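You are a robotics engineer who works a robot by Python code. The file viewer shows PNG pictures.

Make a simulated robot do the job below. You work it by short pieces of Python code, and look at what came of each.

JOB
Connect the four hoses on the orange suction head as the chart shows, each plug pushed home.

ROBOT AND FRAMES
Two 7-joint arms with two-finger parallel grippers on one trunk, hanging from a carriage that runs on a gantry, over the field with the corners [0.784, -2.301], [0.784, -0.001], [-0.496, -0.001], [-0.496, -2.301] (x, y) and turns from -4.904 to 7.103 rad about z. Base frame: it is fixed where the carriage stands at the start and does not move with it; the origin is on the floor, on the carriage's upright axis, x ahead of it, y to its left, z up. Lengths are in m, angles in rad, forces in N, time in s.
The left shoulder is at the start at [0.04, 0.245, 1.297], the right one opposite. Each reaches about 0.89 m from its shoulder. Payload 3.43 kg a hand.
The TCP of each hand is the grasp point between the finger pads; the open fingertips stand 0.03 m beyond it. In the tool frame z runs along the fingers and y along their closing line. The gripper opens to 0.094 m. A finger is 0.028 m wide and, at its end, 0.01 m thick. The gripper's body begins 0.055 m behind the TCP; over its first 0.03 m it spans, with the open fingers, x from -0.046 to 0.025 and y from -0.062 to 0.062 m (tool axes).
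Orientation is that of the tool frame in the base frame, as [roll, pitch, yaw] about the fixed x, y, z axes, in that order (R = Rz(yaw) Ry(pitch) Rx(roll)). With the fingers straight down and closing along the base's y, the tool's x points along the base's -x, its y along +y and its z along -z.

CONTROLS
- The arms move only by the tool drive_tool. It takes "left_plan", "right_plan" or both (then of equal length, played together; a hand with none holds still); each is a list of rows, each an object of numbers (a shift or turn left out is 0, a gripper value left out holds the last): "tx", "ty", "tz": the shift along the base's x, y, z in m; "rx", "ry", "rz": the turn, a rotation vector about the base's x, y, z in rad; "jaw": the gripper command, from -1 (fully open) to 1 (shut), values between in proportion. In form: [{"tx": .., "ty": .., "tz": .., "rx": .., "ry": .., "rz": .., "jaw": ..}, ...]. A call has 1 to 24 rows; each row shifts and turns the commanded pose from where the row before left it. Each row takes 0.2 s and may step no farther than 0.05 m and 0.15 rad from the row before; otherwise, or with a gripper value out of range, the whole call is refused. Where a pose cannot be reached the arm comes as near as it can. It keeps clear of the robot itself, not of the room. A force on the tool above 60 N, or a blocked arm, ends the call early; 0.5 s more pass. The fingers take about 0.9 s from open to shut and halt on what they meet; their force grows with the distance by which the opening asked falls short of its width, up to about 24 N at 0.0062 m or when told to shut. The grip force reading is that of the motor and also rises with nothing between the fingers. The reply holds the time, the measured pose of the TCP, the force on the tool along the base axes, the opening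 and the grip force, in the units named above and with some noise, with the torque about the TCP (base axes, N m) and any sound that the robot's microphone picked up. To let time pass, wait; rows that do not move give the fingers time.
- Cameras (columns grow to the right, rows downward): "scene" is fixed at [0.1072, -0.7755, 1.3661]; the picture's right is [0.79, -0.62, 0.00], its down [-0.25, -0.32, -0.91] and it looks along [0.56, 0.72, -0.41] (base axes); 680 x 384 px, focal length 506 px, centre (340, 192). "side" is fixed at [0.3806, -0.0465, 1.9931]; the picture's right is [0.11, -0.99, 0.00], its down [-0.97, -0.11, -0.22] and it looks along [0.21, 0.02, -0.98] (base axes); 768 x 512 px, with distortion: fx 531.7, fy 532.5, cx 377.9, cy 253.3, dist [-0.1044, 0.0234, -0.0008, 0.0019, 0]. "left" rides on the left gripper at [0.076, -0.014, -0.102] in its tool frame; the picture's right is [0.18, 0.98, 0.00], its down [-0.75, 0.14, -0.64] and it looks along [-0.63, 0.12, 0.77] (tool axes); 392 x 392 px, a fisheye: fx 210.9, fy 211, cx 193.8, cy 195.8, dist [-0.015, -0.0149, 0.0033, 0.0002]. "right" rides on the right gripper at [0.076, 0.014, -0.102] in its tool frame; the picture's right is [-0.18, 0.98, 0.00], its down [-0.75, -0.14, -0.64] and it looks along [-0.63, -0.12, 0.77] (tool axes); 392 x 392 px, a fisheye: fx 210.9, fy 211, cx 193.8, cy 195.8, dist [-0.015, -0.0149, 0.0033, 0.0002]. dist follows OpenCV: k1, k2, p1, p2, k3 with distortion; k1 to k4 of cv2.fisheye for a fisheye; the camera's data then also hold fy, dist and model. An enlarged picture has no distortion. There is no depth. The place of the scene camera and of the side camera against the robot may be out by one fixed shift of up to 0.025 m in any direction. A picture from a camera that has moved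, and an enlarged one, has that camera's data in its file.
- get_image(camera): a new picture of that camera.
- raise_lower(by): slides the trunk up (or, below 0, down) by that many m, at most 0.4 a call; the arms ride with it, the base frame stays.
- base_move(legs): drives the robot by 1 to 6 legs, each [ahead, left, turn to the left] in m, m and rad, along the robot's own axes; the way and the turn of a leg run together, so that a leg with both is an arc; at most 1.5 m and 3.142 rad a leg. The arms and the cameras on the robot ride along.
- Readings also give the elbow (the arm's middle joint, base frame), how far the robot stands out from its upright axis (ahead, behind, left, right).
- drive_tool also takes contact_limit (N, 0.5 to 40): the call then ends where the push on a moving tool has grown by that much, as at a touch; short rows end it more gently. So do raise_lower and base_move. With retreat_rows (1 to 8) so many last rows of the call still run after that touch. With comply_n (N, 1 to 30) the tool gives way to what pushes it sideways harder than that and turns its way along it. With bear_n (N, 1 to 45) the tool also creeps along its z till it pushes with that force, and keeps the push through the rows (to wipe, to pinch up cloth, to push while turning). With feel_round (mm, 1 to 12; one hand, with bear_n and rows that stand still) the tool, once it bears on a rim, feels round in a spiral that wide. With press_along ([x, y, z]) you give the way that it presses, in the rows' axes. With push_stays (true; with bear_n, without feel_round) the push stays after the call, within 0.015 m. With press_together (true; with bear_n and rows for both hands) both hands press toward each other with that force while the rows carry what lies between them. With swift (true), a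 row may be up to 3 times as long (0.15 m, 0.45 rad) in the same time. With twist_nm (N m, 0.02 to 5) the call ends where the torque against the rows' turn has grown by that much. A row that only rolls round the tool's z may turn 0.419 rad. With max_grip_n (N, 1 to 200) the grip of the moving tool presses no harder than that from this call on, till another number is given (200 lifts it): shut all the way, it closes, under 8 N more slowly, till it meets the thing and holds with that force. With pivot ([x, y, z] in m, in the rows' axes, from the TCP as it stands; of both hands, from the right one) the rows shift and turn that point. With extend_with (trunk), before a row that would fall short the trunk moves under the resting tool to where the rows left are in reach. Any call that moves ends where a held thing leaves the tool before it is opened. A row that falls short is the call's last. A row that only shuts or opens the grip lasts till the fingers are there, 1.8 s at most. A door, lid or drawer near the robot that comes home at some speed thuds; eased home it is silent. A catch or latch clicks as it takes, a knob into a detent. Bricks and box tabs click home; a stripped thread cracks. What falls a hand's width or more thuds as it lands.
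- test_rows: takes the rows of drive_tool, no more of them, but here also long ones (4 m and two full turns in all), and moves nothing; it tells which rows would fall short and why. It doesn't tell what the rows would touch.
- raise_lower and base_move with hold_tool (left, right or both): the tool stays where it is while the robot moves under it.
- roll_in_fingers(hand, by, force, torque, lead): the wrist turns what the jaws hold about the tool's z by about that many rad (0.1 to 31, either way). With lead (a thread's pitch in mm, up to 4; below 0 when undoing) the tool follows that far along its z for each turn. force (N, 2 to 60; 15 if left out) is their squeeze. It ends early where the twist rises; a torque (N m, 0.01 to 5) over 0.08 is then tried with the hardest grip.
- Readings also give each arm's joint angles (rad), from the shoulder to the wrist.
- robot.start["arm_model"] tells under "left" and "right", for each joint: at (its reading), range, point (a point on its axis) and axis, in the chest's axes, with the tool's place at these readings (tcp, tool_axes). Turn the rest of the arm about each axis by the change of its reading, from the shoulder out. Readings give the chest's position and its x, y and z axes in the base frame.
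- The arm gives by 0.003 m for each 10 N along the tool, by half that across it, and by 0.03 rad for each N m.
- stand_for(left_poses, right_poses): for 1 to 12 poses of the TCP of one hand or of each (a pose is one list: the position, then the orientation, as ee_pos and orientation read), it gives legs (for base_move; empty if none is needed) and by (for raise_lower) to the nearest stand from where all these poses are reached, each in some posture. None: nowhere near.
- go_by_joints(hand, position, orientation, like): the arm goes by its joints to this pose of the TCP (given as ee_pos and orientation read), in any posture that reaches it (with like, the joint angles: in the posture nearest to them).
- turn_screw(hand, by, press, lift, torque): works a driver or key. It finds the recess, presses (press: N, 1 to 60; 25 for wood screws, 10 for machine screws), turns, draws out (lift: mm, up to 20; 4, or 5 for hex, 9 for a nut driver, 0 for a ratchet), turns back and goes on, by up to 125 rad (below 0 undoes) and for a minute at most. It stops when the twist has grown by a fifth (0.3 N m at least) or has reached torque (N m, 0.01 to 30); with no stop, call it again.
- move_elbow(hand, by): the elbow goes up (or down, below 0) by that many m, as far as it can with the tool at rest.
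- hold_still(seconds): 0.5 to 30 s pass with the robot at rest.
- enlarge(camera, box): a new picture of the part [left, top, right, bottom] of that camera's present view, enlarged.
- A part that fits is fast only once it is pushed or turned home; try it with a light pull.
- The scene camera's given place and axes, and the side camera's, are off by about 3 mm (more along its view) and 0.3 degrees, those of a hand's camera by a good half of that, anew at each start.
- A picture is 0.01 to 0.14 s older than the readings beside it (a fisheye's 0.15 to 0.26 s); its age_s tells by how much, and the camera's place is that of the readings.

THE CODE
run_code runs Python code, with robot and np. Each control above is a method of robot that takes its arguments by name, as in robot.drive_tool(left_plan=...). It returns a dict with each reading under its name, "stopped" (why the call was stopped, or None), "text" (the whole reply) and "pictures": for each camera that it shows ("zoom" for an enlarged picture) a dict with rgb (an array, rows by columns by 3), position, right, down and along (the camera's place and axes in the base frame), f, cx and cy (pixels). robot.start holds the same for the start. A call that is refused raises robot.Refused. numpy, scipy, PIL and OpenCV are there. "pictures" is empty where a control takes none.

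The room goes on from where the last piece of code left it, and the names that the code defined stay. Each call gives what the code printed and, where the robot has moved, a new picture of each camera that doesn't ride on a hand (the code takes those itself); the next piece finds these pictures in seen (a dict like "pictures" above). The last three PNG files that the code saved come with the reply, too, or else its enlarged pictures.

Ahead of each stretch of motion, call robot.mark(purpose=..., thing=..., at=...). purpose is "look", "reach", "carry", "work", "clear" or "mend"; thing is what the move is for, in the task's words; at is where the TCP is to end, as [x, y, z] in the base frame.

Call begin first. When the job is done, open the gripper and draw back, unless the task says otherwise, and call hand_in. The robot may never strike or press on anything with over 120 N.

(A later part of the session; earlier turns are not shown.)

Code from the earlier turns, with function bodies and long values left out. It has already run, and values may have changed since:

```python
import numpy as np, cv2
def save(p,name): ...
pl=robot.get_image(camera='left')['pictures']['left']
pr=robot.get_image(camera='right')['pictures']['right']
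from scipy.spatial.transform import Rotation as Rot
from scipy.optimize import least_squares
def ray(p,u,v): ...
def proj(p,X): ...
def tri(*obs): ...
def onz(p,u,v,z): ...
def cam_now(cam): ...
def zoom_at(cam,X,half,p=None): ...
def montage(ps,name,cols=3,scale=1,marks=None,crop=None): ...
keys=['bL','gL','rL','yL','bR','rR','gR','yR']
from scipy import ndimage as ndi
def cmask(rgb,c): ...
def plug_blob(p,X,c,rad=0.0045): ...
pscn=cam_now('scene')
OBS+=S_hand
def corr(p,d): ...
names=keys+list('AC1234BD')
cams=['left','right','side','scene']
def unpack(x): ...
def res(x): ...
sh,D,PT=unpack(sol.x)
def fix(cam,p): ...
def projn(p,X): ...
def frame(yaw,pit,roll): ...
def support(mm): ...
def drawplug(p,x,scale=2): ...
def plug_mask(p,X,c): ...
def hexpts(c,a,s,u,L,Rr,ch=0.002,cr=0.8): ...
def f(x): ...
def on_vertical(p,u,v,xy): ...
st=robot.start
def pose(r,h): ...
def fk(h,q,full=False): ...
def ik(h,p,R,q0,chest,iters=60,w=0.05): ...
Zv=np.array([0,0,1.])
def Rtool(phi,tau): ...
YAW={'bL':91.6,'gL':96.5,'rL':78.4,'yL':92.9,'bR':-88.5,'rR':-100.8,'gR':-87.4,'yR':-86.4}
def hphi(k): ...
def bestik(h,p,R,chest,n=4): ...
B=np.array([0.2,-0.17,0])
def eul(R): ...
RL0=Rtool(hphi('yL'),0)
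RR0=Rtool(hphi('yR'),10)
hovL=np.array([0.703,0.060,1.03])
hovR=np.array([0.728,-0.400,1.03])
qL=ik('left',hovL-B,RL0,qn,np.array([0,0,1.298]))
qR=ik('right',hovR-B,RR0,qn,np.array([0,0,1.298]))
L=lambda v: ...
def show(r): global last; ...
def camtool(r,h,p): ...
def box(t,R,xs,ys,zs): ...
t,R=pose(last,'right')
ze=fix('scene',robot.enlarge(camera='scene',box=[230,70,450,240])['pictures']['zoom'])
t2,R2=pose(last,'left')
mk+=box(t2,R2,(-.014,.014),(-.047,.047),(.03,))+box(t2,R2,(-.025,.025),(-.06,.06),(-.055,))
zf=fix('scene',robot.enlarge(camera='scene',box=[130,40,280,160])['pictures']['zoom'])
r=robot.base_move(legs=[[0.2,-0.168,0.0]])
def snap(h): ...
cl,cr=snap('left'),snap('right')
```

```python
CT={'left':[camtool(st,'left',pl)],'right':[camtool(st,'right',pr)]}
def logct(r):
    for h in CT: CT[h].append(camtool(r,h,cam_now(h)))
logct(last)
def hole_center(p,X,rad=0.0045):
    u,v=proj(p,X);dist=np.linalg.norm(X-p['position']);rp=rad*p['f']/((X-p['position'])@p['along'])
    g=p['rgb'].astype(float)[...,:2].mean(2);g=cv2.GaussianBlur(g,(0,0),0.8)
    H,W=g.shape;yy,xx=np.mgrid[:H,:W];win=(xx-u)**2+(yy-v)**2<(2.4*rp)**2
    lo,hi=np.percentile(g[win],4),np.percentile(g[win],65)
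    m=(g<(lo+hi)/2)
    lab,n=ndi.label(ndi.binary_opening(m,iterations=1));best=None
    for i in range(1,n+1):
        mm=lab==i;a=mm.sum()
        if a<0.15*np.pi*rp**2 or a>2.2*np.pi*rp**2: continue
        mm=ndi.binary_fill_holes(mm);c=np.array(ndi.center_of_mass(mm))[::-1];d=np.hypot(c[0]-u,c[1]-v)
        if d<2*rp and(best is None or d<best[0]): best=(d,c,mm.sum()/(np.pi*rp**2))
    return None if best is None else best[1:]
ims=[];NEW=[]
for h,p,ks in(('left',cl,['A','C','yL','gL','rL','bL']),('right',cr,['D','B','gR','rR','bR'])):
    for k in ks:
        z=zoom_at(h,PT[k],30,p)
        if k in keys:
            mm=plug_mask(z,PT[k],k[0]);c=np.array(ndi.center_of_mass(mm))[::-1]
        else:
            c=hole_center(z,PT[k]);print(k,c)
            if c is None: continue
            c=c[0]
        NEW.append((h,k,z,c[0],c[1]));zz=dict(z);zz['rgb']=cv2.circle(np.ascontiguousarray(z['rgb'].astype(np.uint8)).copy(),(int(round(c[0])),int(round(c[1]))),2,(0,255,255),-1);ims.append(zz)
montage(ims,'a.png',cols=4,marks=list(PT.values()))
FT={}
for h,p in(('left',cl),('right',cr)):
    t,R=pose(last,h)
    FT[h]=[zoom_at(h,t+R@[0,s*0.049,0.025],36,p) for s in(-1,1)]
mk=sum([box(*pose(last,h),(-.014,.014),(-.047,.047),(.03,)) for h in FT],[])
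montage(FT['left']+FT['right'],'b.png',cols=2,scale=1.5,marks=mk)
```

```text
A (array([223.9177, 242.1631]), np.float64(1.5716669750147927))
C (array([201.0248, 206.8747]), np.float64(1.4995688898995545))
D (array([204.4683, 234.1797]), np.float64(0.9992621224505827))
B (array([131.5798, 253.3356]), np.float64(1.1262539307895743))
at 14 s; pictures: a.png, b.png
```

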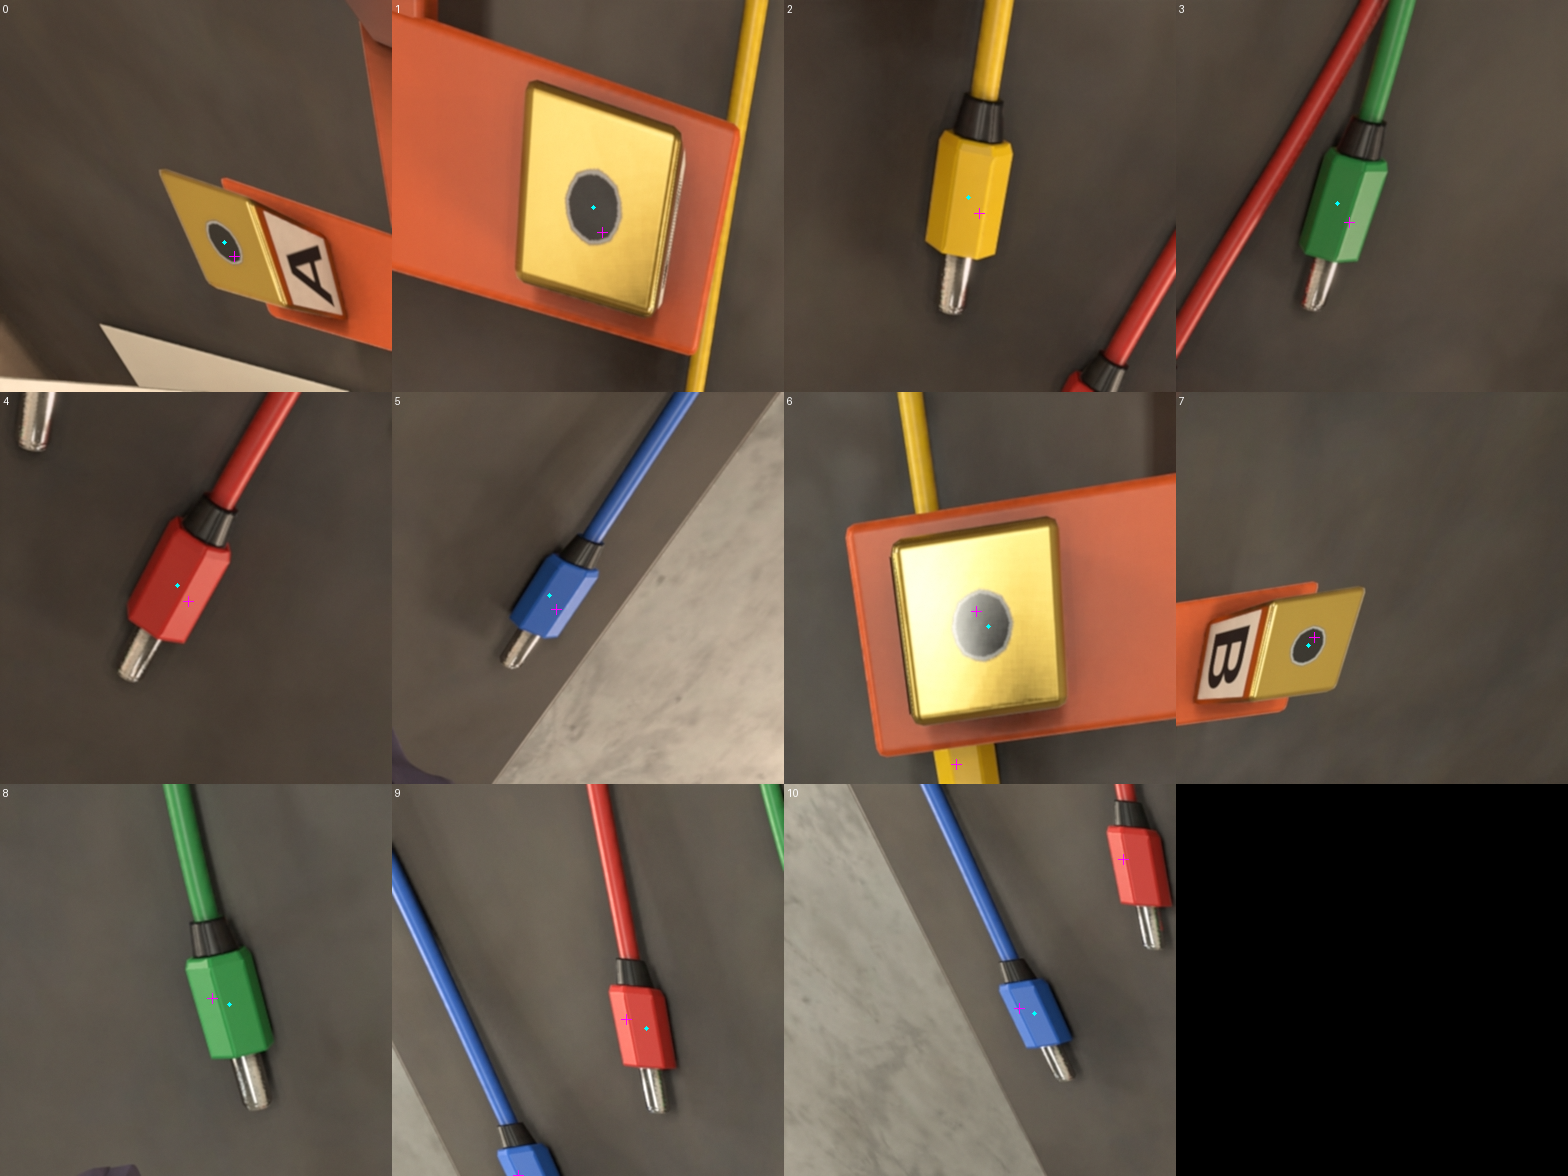

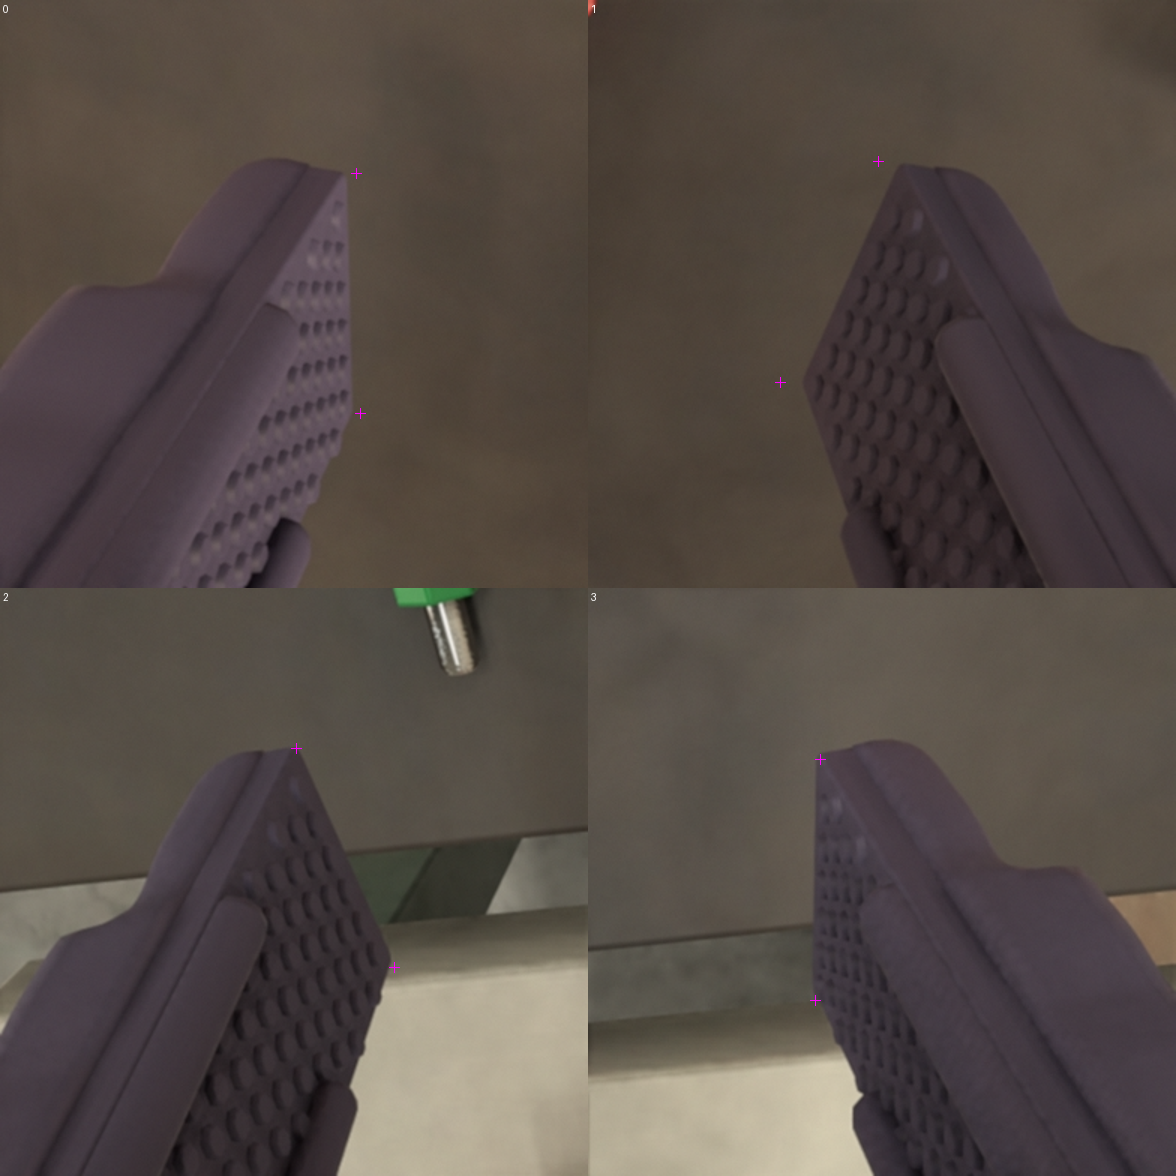

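```python
NEW=[(h,k,z,(199,233)[0] if k=='D' else u,233 if k=='D' else v) for h,k,z,u,v in NEW]
MOUNT={h:(np.mean([c[0] for c in CT[h]],0),Rot.from_matrix([c[1] for c in CT[h]]).mean().as_matrix()) for h in CT}
def toolpose(h,p):
    Rc=np.stack([p['right'],p['down'],p['along']],1);Rc=Rot.from_matrix(Rc).as_matrix()
    R=Rc@MOUNT[h][1].T;return np.array(p['position'])-R@MOUNT[h][0],R
def corr_hand(h,p,d,e=None):
    t,R=toolpose(h,p);dd=np.r_[R@d[:3],R@d[3:6]]
    if e is not None: dd=dd+e
    return corr(p,dd)
TOBS=[]
def c15(U,V,i): return ((U-588*(i%2)+.5)/1.5-.5,(V-588*(i//2)+.5)/1.5-.5)
for h,j,i,a,b in(('left',0,0,(346,175),(353,411)),('left',1,1,(902,164),(803,382)),('right',0,2,(296,747),(391,961)),('right',1,3,(819,753),(812,992))):
    TOBS+=[(h,('f',1,2*j-1),FT[h][j],*c15(*a,i),1.5),(h,('f',-1,2*j-1),FT[h][j],*c15(*b,i),2.0)]
for h,p,pts in(('left',cl,[(164,461),(273,480),(544,508),(622,508)]),('right',cr,[(166,507),(243,504),(496,478),(600,459)])):
    for i,(U,V) in enumerate(pts): TOBS.append((h,('s',i),p,(U+.5)/2-.5,(V+.5)/2-.5,0.8))
ALL=[(cam,k,p,u,v,0) for cam,k,p,u,v in OBS]+[(h,k,z,u,v,1) for h,k,z,u,v in NEW]
def solveBA(ALL,x0=None):
    stops=sorted({(o[0],o[5]) for o in ALL if o[0] in('left','right')})
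    n0=27+3*len(names)
    def parts(x):
        sh,D,pts=unpack(x);g=x[n0:n0+7];E={s:x[n0+7+6*i:n0+13+6*i] for i,s in enumerate(stops)};return sh,D,pts,g,E
    def res(x):
        sh,D,pts,g,E=parts(x);r=list(sh/0.015)
        for c in cams:
            s=(0.0018,0.003) if c in('left','right') else (0.003,0.005)
            r+=list(D[c][:3]/s[0])+list(D[c][3:]/s[1])
        for e in E.values(): r+=list(e[:3]/0.0005)+list(e[3:]/0.0012)
        r+=list((g[:3]-[0.0138,0.0473,0.0298])/0.0004)
        for cam,k,p,u,v,s in ALL:
            if cam in('side','scene'):
                d=D[cam].copy();d[:3]+=sh;q=corr(p,d)
            else: q=corr_hand(cam,p,D[cam],E[(cam,s)])
            r+=list((proj(q,pts[k])-[u,v])/(2.0 if k in keys else 0.8))
        for h,key,p,u,v,sg in TOBS:
            X=[key[1]*g[0],key[2]*g[1],g[2]] if key[0]=='f' else [g[3],[-g[5],-g[6],g[6],g[5]][key[1]],g[4]]
            t,R=toolpose(h,p);r+=list((proj(corr_hand(h,p,D[h]),t+R@X)-[u,v])/sg)
        zs=np.array([pts[k][2] for k in 'AC1234BD']);r+=list((zs-zs.mean())/0.0002)
        zs=np.array([pts[k][2] for k in keys]);r+=list((zs-zs.mean())/0.001)
        return np.array(r)
    x0=np.r_[sh,np.zeros(12),D['side'],D['scene'],np.concatenate([PT[n] for n in names]),0.0138,0.0473,0.0298,0.02,-0.067,0.04,0.025,np.zeros(6*len(stops))]
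    s=least_squares(res,x0,loss='soft_l1',x_scale=0.001,max_nfev=30)
    cov=np.linalg.inv(s.jac.T@s.jac);print('cost',s.cost,'sd',np.sqrt(np.diag(cov))[[3,4,5,27,28,29]],'max res',np.abs(res(s.x)).max());print(np.round(res(s.x)[-48:-16],1))
    return parts(s.x)
sh,D,PT,G,E=solveBA(ALL);print(sh,D,G,E)
for n in names: print(n,PT[n])
def fix(cam,p):
    if cam in('side','scene'):
        d=D[cam].copy();d[:3]+=sh;return corr(p,d)
    return corr_hand(cam,p,D[cam])
for h,p in(('left',cl),('right',cr)): print(toolpose(h,p)[0],pose(last,h)[0],MOUNT[h][0]+D[h][:3])
```

```text
cost 30.23250815917431 sd [0.0005 0.0003 0.0008 0.0007 0.0007 0.0015] max res 3.1958392290478597
[ 0.  -0.5 -0.4  1.2 -0.3 -0.6 -0.2  0.2 -0.5  0.3 -0.  -0.2 -1.   0.8
  0.5 -1.1  0.5  0.2  0.6  0.4 -0.4 -0.9 -0.   0.1 -0.1 -0.1 -0.4  0.1
  0.7 -0.2  0.5  0.1]
[-0.0058 -0.0018 -0.0179] {'left': array([-0.0022, -0.0004,  0.0038, -0.0032,  0.003 ,  0.0024]), 'right': array([-0.0004, -0.0001, -0.0015,  0.0004,  0.0016,  0.0029]), 'side': array([-0.0015,  0.0003,  0.0022,  0.0039,  0.0003, -0.0022]), 'scene': array([ 0.0012, -0.0004, -0.0033,  0.0024, -0.0038,  0.0013])} [ 0.0136  0.0475  0.0297  0.0219 -0.0616  0.0407  0.0224] {('left', 0): array([-0.0001, -0.0001, -0.0002,  0.0004,  0.0005, -0.0004]), ('left', 1): array([-0.0002,  0.0002,  0.0016,  0.0002,  0.0008,  0.0001]), ('right', 0): array([-0.    ,  0.0002, -0.0004,  0.0009,  0.0005, -0.    ]), ('right', 1): array([ 0.0004, -0.0002, -0.    , -0.0002,  0.0001, -0.0001])}
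bL [0.5185 0.0672 0.856 ]
gL [0.6309 0.0317 0.8557]
rL [0.6681 0.1028 0.8566]
yL [0.7095 0.053  0.8569]
bR [ 0.5218 -0.3511  0.8574]
rR [ 0.5862 -0.3079  0.8569]
gR [ 0.6531 -0.3859  0.8569]
yR [ 0.7309 -0.365   0.858 ]
A [ 0.8717 -0.0119  0.9597]
C [ 0.7405 -0.0118  0.9596]
1 [ 0.8059 -0.1047  0.9597]
2 [ 0.8059 -0.1501  0.9597]
3 [ 0.8057 -0.1952  0.9597]
4 [ 0.8056 -0.2401  0.9597]
B [ 0.8705 -0.333   0.9598]
D [ 0.7397 -0.3328  0.9597]
[0.7044 0.0647 1.0288] [0.7046 0.0648 1.0298] [ 0.074  -0.0146 -0.1004]
[ 0.7275 -0.3951  1.031 ] [ 0.7282 -0.395   1.0314] [ 0.077   0.015  -0.1032]
at 14 s; pictures: none, as the robot has not moved
```

```python
from scipy.spatial.transform import Slerp
from scipy.interpolate import PchipInterpolator
def now(h):
    return toolpose(h,cam_now(h))
def jaw(w): return float(np.clip(1-2*w/0.094,-1,1))
def rows_from(poses,jaws=None):
    out=[]
    for i in range(1,len(poses)):
        d=poses[i][0]-poses[i-1][0];w=Rot.from_matrix(poses[i][1]@poses[i-1][1].T).as_rotvec()
        row=dict(zip(('tx','ty','tz','rx','ry','rz'),L(np.r_[d,w])))
        if jaws is not None and jaws[i-1] is not None: row['jaw']=jaws[i-1]
        out.append(row)
    return out
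def ease(n,a=0.25):
    t=(np.arange(n)+.5)/n;v=np.minimum(1,np.minimum(t,1-t)/a+0.08);s=np.r_[0,np.cumsum(v)];return s/s[-1]
def pathfun(wps,ts=None):
    P=np.array([w[0] for w in wps]);Rs=Rot.from_matrix([w[1] for w in wps])
    if ts is None:
        d=np.maximum(np.linalg.norm(np.diff(P,axis=0),axis=1),0.3*(Rs[1:]*Rs[:-1].inv()).magnitude())+1e-5;ts=np.r_[0,np.cumsum(d)]/d.sum()
    f=PchipInterpolator(ts,P);g=Slerp(ts,Rs)
    return lambda s:(f(np.clip(s,0,1)),g(np.clip(s,0,1)).as_matrix())
def plan(funs,vmax=0.035,wmax=0.13,nmin=2,jaws=None):
    for n in range(nmin,120):
        ss=ease(n);out={h:rows_from([f(s) for s in ss],None if not jaws or h not in jaws else [jaws[h](s) if callable(jaws[h]) else jaws[h] for s in ss[1:]]) for h,f in funs.items()}
        if all(np.linalg.norm([r['tx'],r['ty'],r['tz']])<=vmax and np.linalg.norm([r['rx'],r['ry'],r['rz']])<=wmax for rs in out.values() for r in rs): return out
def run(pl_,**kw):
    n=len(next(iter(pl_.values())));k=-(-n//24);m=-(-n//k)
    for i in range(0,n,m):
        r=robot.drive_tool(**{h+'_plan':v[i:i+m] for h,v in pl_.items()},**kw)
        if r['stopped']: break
    show(r);extra=[l for l in r['text'].split('\n') if not l.startswith(('time','left_','right_','trunk','robot x','stands','chest'))]
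    if extra: print(extra)
    logct(r);return r
def test(pl_):
    n=len(next(iter(pl_.values())));k=-(-n//24);out={}
    for h,rs in pl_.items():
        o=[]
        for i in range(0,n,k):
            d=sum(np.array([r['tx'],r['ty'],r['tz']]) for r in rs[i:i+k]);R=Rot.identity()
            for r in rs[i:i+k]: R=Rot.from_rotvec([r['rx'],r['ry'],r['rz']])*R
            o.append(dict(zip(('tx','ty','tz','rx','ry','rz'),L(np.r_[d,R.as_rotvec()]))))
        out[h+'_plan']=o
    print(n,robot.test_rows(**out)['text'])
def avec(k): y=np.radians(YAW[k]);return np.array([np.cos(y),np.sin(y),0])
TZ=0.8485
def grasp_pose(c,yaw,tau,along,clear):
    a=np.array([np.cos(np.radians(yaw)),np.sin(np.radians(yaw)),0]);R=Rtool(yaw+180,tau)
    T=np.array(c)+a*along;T[2]=TZ+clear+0.014*abs(np.sin(np.radians(tau)))
    return T-0.03*R[:,2],R
gl=grasp_pose(PT['yL'],YAW['yL'],0,-0.006,0.009);gr=grasp_pose(PT['yR'],YAW['yR'],10,0.008,0.009)
print(gl[0],gr[0])
a,b=now('left'),now('right')
pl_=plan({'left':pathfun([a,(gl[0]+[0,0.003,0.05],gl[1]),gl]),'right':pathfun([b,(gr[0]+[0,-0.008,0.05],gr[1]),gr])},vmax=0.025,jaws={'left':jaw(0.038),'right':jaw(0.038)})
test(pl_)
robot.mark(purpose='reach',thing='yellow hose plugs',at=L(gl[0]-[0,0,0.008]))
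r=run(pl_)
def handviews(name='a.png',X=[0,0,0.024],half=45,marks=None,scale=1.5):
    global HZ
    HZ={}
    for h in('left','right'):
        p=cam_now(h);t,R=toolpose(h,p);HZ[h]=fix(h,zoom_at(h,t+R@np.array(X),half,p))
    montage([HZ['left'],HZ['right']],name,scale=scale,marks=marks)
handviews(marks=[PT['yL'],PT['yR'],PT['yL']+0.027*avec('yL'),PT['yR']+0.027*avec('yR')])
```

```text
[0.7098 0.047  0.8875] [ 0.7317 -0.3781  0.8895]
8 every row is in reach
t 15.8 stopped None
left [0.7067 0.0492 0.8881] phi -87.3 tau -0.2 yz -0.001 w 0.0382 g 0.1 F [0.2, -0.8, -0.5] T [0.01, 0.0, -0.01] q [ 1.65  0.54 -2.17  1.57 -1.01  0.06 -2.06]
right [ 0.7309 -0.3788  0.8879] phi 93.4 tau 10.1 yz -0.005 w 0.038 g 0.0 F [0.2, 0.2, 0.5] T [0.0, -0.01, 0.01] q [ 1.56  0.61 -2.04  1.45 -0.97  0.17 -2.33]
["left joints allow a turn about the tool's z of: [1.047, -5.236]", "right joints allow a turn about the tool's z of: [5.585, -0.873]"]
at 16 s; pictures: scene, side, a.png
```

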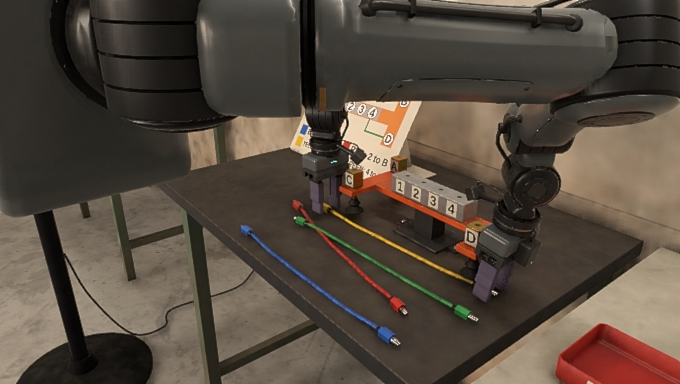

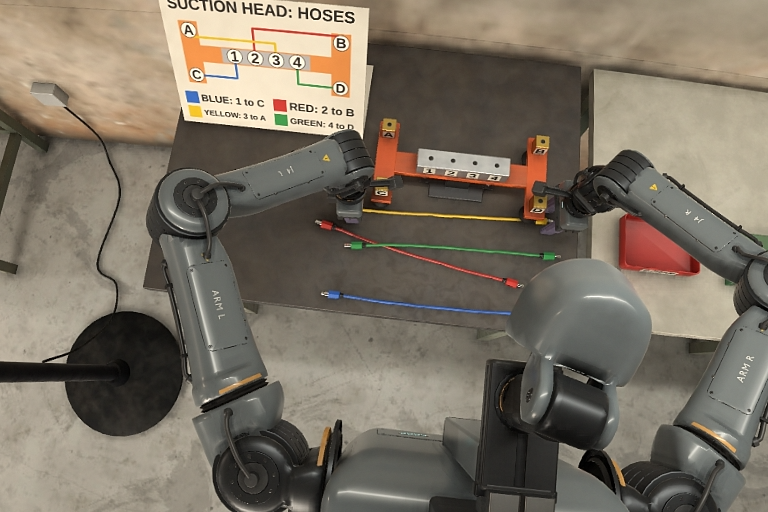

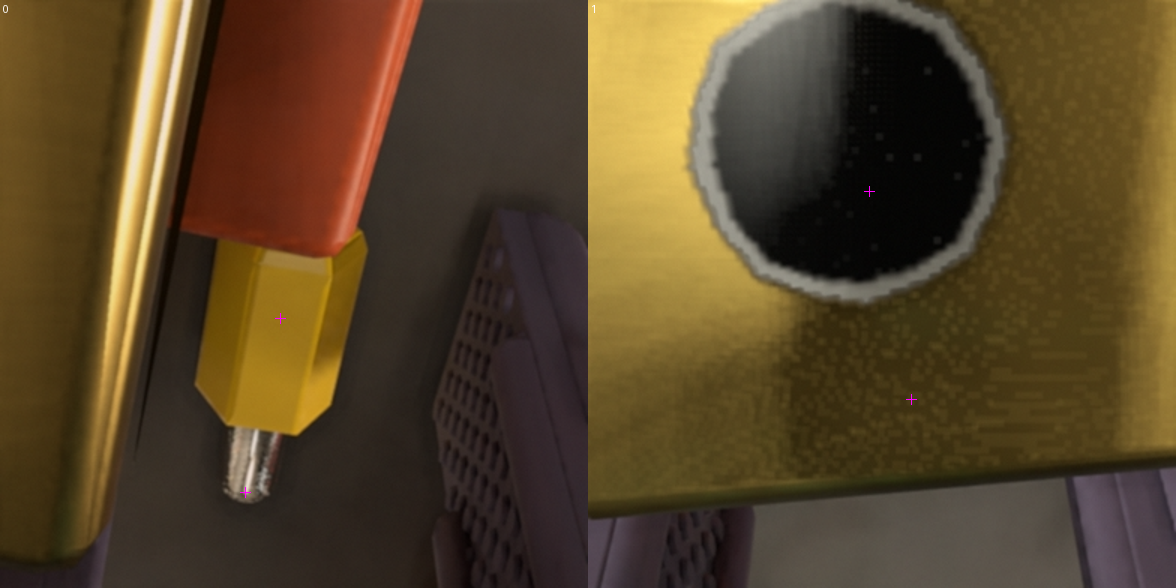

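```python
a,b=now('left'),now('right');print(a[0],b[0])
gl2=grasp_pose(PT['yL'],YAW['yL'],0,-0.006,-0.003);gr2=grasp_pose(PT['yR'],YAW['yR'],10,0.008,0.0005)
n=6
def lin(a,b,n): 
    f=pathfun([a,b]);return rows_from([f(s) for s in np.linspace(0,1,n+1)])
ml=(np.r_[gl2[0][:2],a[0][2]-0.004],gl2[1]);mr=(np.r_[gr2[0][:2],b[0][2]-0.002],gr2[1])
pl_={'left':lin(a,ml,2)+lin(ml,gl2,5),'right':lin(b,mr,2)+lin(mr,gr2,5)}
r=run(pl_,contact_limit=3)
print(now('left')[0],now('right')[0])
```

```text
[0.7086 0.0473 0.8883] [ 0.7319 -0.3796  0.8887]
t 17.6 stopped stopped in row 7 (left hand): the force on the tool changed by as much as was asked; the commanded pose now lies on the row's line, as far along as the tool got
left [0.7101 0.0481 0.8801] phi -86.7 tau 0.3 yz 0.007 w 0.0382 g 0.0 F [-0.4, 0.6, 0.5] T [0.03, 0.02, 0.01] q [ 1.63  0.52 -2.17  1.54 -1.    0.07 -2.06]
right [ 0.7325 -0.3762  0.8834] phi 93.7 tau 9.9 yz 0.000 w 0.038 g 0.1 F [-0.2, 0.4, 0.2] T [-0.01, 0.0, 0.02] q [ 1.55  0.6  -2.04  1.45 -0.96  0.16 -2.34]
["left joints allow a turn about the tool's z of: [1.047, -5.236]", "right joints allow a turn about the tool's z of: [5.585, -0.873]", "stopped in row 7 (left hand): the force on the tool changed by as much as was asked; the commanded pose now lies on the row's line, as far along as the tool got"]
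[0.7112 0.0472 0.8805] [ 0.7326 -0.3766  0.8849]
at 18 s; pictures: scene, side
```

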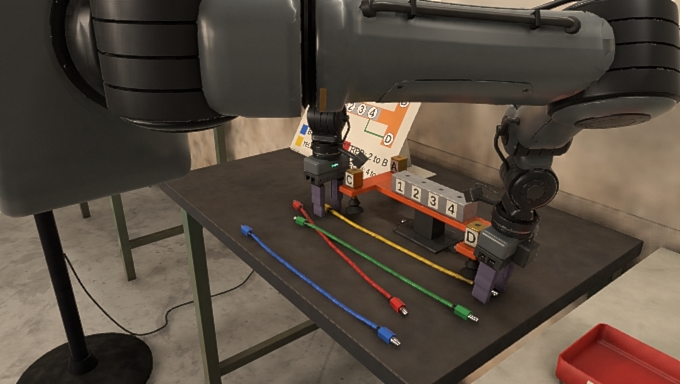

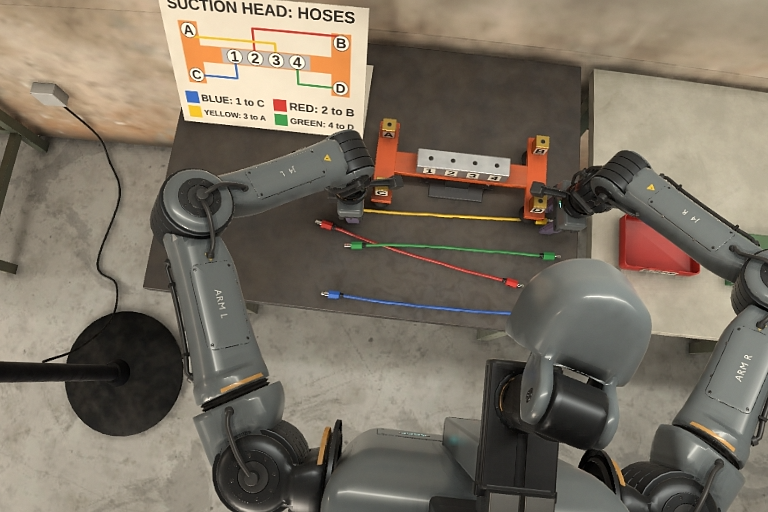

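```python
TZ=0.8497
r=run({'left':[{'jaw':1.0}],'right':[{'jaw':1.0}]})
handviews(marks=[PT['yL'],PT['yR'],PT['yL']+0.027*avec('yL'),PT['yR']+0.027*avec('yR')])
zz=[fix('scene',zoom_at('scene',PT[k]-sh+[0,0,0.02],32,pscn)) for k in('yL','yR')];montage(zz,'b.png')
```

```text
t 18.4 stopped None
left [0.7101 0.0481 0.8802] phi -86.7 tau 0.3 yz 0.007 w 0.0138 g 24.6 F [-0.1, -0.1, 0.7] T [0.02, -0.01, 0.02] q [ 1.63  0.52 -2.17  1.54 -1.    0.07 -2.06]
right [ 0.7331 -0.3757  0.8835] phi 93.7 tau 9.9 yz 0.002 w 0.0138 g 23.6 F [0.7, 0.2, 0.4] T [0.01, 0.0, 0.03] q [ 1.55  0.6  -2.04  1.45 -0.96  0.16 -2.33]
["left joints allow a turn about the tool's z of: [1.047, -5.236]", "right joints allow a turn about the tool's z of: [5.585, -0.873]"]
at 18 s; pictures: scene, side, a.png, b.png
```

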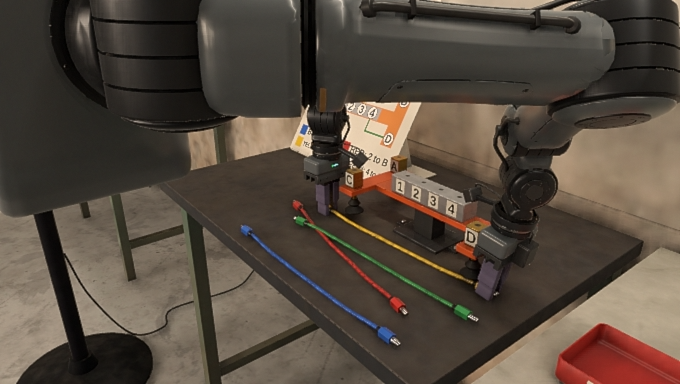

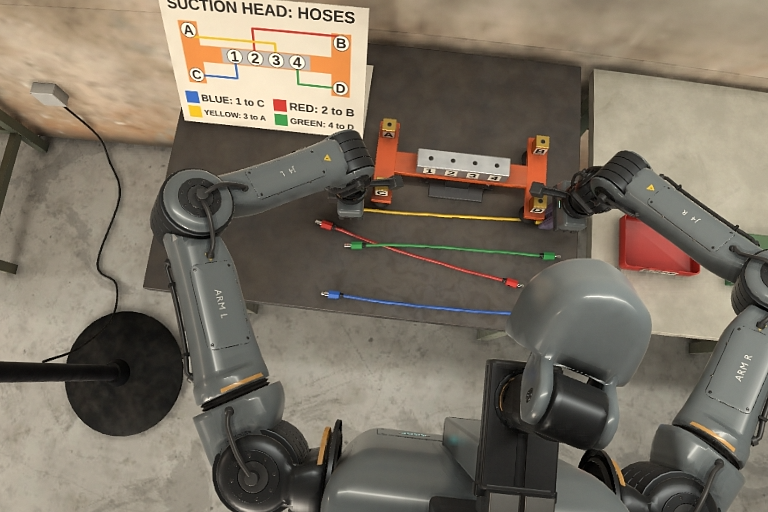

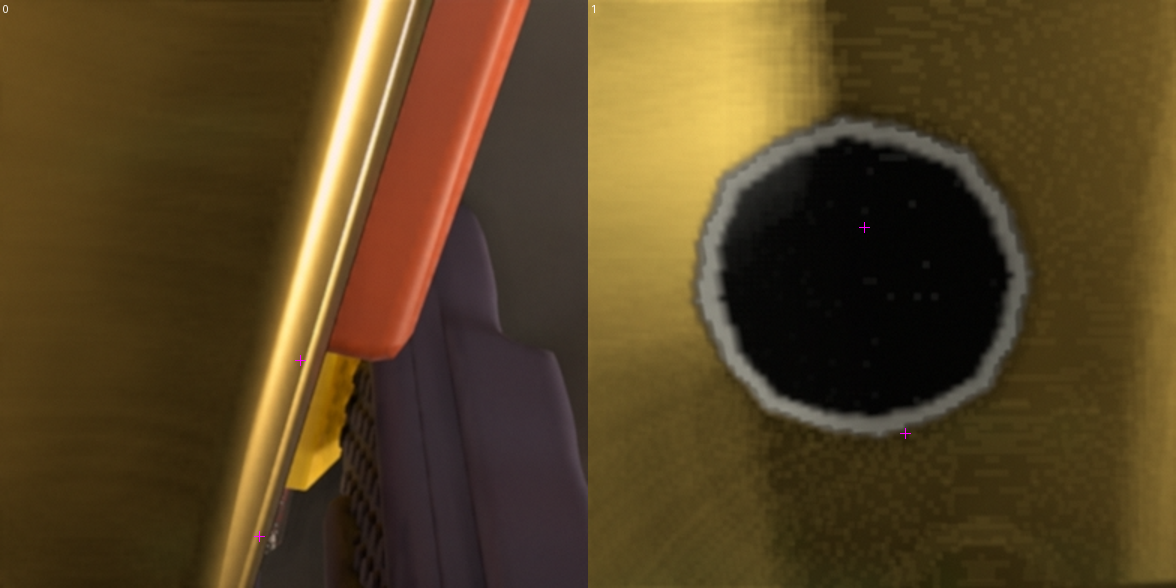

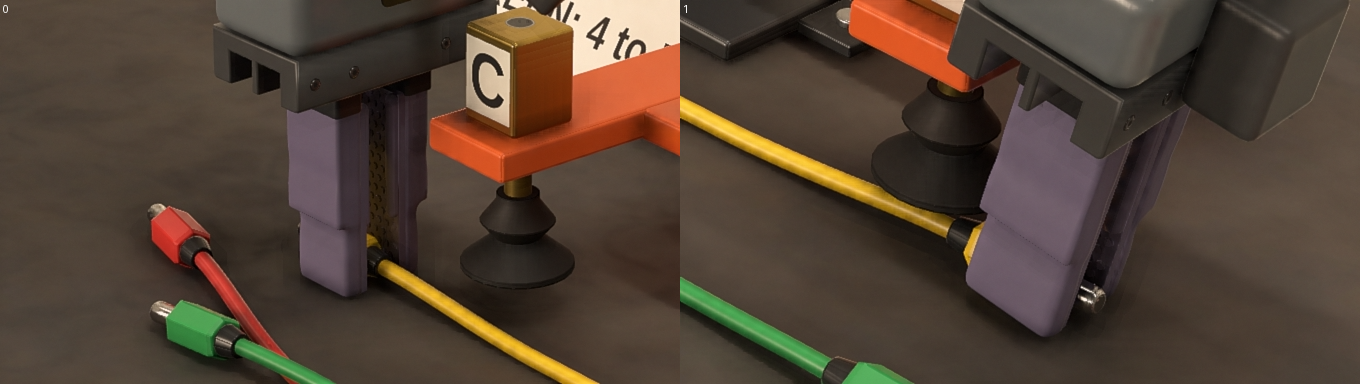

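```python
a,b=now('left'),now('right')
ts=[0,0.2,0.42,0.72,0.86,1]
wl=[(a[0]+d,a[1]) for d in np.array([[0,0,0],[-0.016,-0.001,0.010],[-0.04,-0.005,0.026],[-0.085,-0.012,0.03],[-0.105,-0.015,0.028],[-0.11,-0.016,0.025]])]
wr=[(b[0]+d,b[1]) for d in np.array([[0,0,0],[-0.022,0,0.0015],[-0.044,-0.002,0.023],[-0.098,-0.007,0.028],[-0.119,-0.009,0.017],[-0.121,-0.010,0.0]])]
pl_=plan({'left':pathfun(wl,ts),'right':pathfun(wr,ts)},vmax=0.02)
test(pl_)
robot.mark(purpose='carry',thing='yellow hose',at=L(wr[-1][0]))
r=run(pl_)
print(now('left')[0],now('right')[0],wl[-1][0],wr[-1][0])
handviews()
```

```text
13 every row is in reach
t 21.2 stopped None
left [0.6001 0.0309 0.9054] phi -86.8 tau 0.2 yz 0.006 w 0.0138 g 24.1 F [-0.5, -0.9, 0.1] T [0.03, 0.0, -0.01] q [ 1.67  0.67 -2.14  2.   -1.07 -0.12 -1.81]
right [ 0.6106 -0.3865  0.8845] phi 93.7 tau 9.9 yz 0.000 w 0.0138 g 23.7 F [-0.2, 0.9, 0.0] T [0.0, -0.01, 0.01] q [ 1.54  0.86 -2.04  1.93 -0.96 -0.09 -2.19]
["left joints allow a turn about the tool's z of: [1.222, -4.887]", "right joints allow a turn about the tool's z of: [5.236, -0.873]"]
[0.5998 0.0312 0.9055] [ 0.6105 -0.3861  0.8845] [0.6012 0.0313 0.9055] [ 0.6117 -0.3862  0.8859]
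at 21 s; pictures: scene, side, a.png
```

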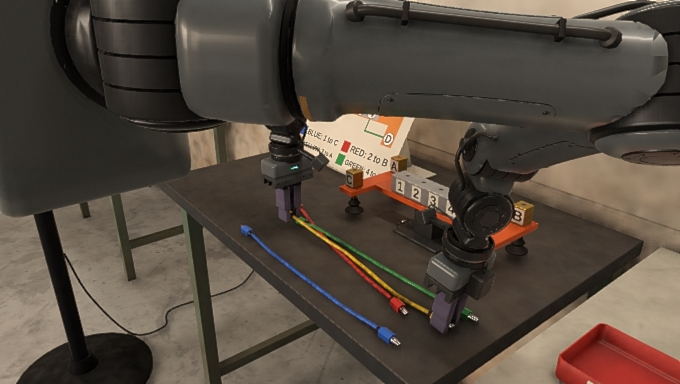

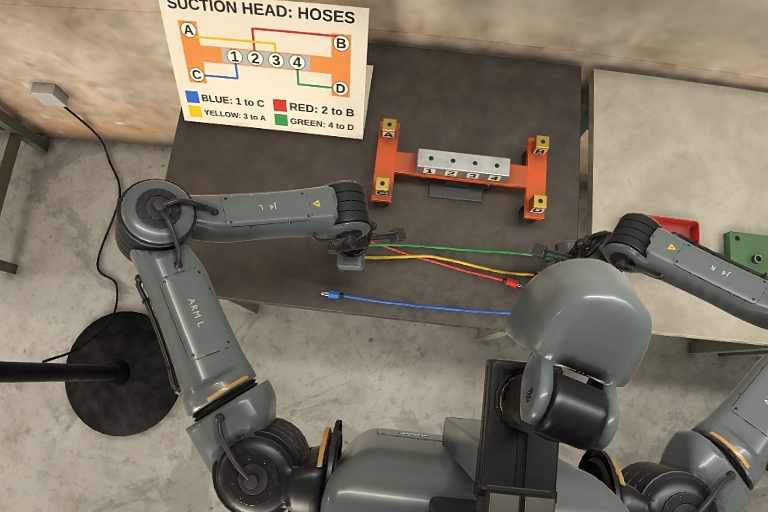

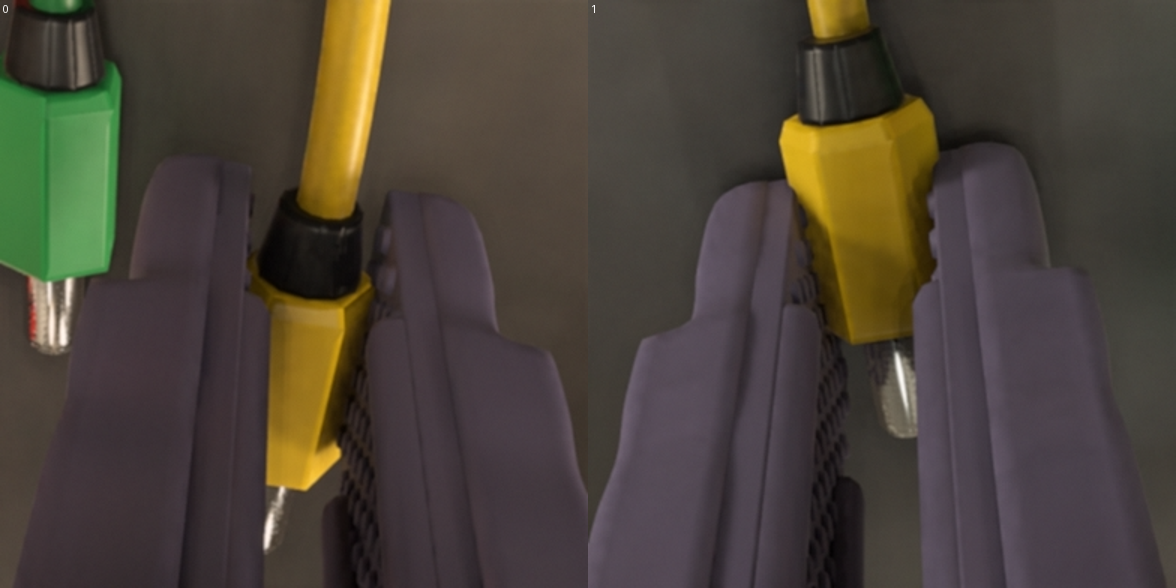

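```python
def ray_plane(p,u,v,X0,n):
    o,d=ray(p,u,v);return o+d*((X0-o)@n)/(d@n)
def c15b(U,V,i): return ((U-588*i+.5)/1.5-.5,(V+.5)/1.5-.5)
tip=onz(HZ['right'],*c15b(899,428,1),0.8585);fer=onz(HZ['right'],*c15b(841,45,1),0.8585)
print(tip,fer,np.linalg.norm(tip-fer))
ay=(tip-fer)/np.linalg.norm(tip-fer);cR=(tip+fer)/2-0.0035*ay;yawR=np.degrees(np.arctan2(ay[1],ay[0]));print(cR,yawR)
b=now('right')
g=grasp_pose(cR,YAW['yR'],-12,-0.006,0.0015);print(g[0])
robot.mark(purpose='reach',thing='yellow hose right plug, new grip on its body',at=L(g[0]))
def tipfun(a,b,lift=0.0,d=0.03):
    g_=Slerp([0,1],Rot.from_matrix([a[1],b[1]]));Ta,Tb=a[0]+d*a[1][:,2],b[0]+d*b[1][:,2]
    def f(s):
        R=g_(np.clip(s,0,1)).as_matrix();return Ta+(Tb-Ta)*s+Zv*lift*np.sin(np.pi*s)-d*R[:,2],R
    return f
pl_=plan({'right':tipfun(b,g,0.001)},wmax=0.1)
pl_['right']=[{'jaw':jaw(0.028)}]+pl_['right']
r=run(pl_)
print(now('right')[0])
handviews(marks=[tip,fer,cR])
```

```text
[ 0.6098 -0.4     0.8585] [ 0.6089 -0.3542  0.8585] 0.04582789001288462
[ 0.6093 -0.3736  0.8585] -88.87804308415672
[ 0.6085 -0.3614  0.8835]
t 23.3 stopped None
left [0.6002 0.031  0.9053] phi -86.7 tau 0.3 yz 0.007 w 0.0138 g 24.4 F [-0.9, 0.5, 0.0] T [0.01, 0.01, -0.01] q [ 1.69  0.66 -2.15  2.   -1.06 -0.11 -1.8 ]
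right [ 0.6084 -0.3611  0.8825] phi 93.3 tau -11.6 yz 0.003 w 0.0278 g 0.0 F [0.6, 0.3, -0.7] T [-0.01, -0.02, -0.02] q [ 1.58  0.49 -2.1   1.87 -1.26 -0.2  -1.83]
["right joints allow a turn about the tool's z of: [4.887, -1.222]"]
[ 0.6081 -0.3616  0.884 ]
at 24 s; pictures: scene, side, a.png
```

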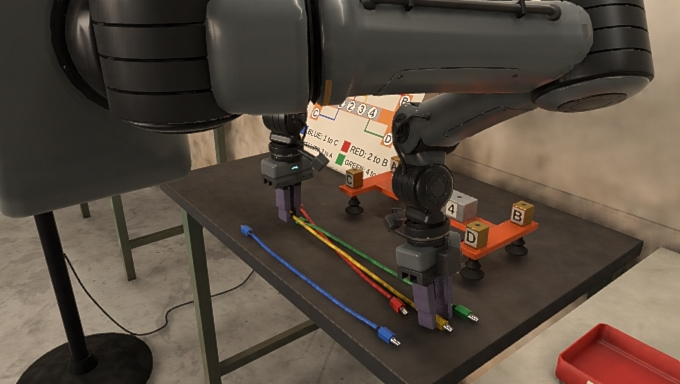

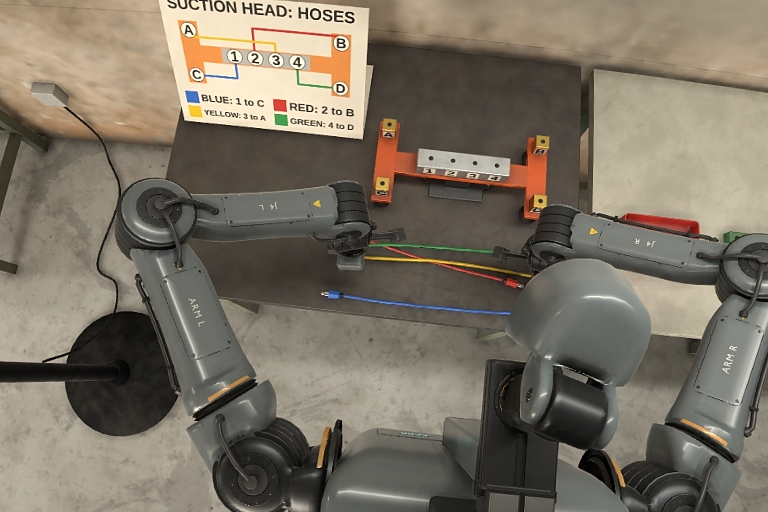

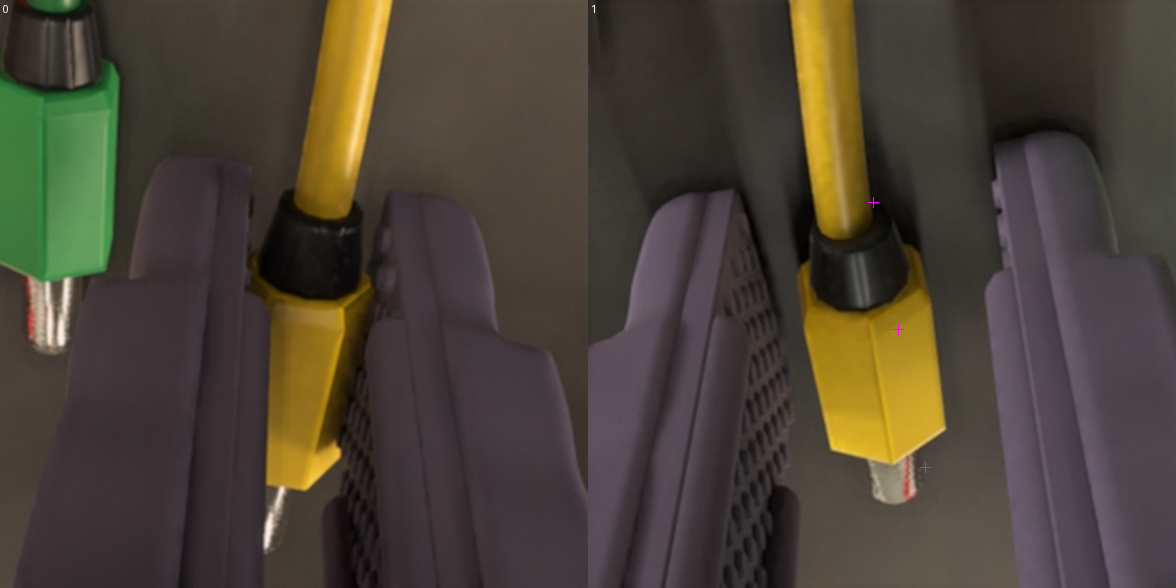

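```python
tip=onz(HZ['right'],*c15b(893,492,1),0.8577);fer=onz(HZ['right'],*c15b(842,228,1),0.8577)
print(tip,fer,np.linalg.norm(tip-fer))
ay=(tip-fer)/np.linalg.norm(tip-fer);cR=(tip+fer)/2-0.0035*ay;yawR=np.degrees(np.arctan2(ay[1],ay[0]));print(cR,yawR)
b=now('right')
g=grasp_pose(cR,YAW['yR'],-12,-0.006,0.0015);print(g[0]-b[0])
d=g[0]-b[0];d[2]=0
r=run({'right':[{'tx':float(d[0]),'ty':float(d[1])},{'jaw':1.0}]})
handviews(marks=[tip,fer,cR])
```

```text
[ 0.6047 -0.4055  0.8577] [ 0.6049 -0.3578  0.8577] 0.047680622867563235
[ 0.6048 -0.3782  0.8577] -90.2670163466799
[-0.004  -0.0043 -0.0005]
t 25.3 stopped None
left [0.6002 0.0311 0.9053] phi -86.7 tau 0.3 yz 0.007 w 0.0138 g 23.9 F [-0.1, 0.0, -0.1] T [-0.02, 0.02, -0.02] q [ 1.69  0.66 -2.15  2.   -1.06 -0.11 -1.8 ]
right [ 0.6056 -0.3667  0.8835] phi 93.3 tau -11.6 yz 0.004 w 0.0156 g 24.2 F [-0.3, -0.6, -0.2] T [-0.01, 0.03, -0.02] q [ 1.58  0.51 -2.1   1.89 -1.26 -0.21 -1.83]
["right joints allow a turn about the tool's z of: [4.887, -1.222]"]
at 25 s; pictures: scene, side, a.png
```

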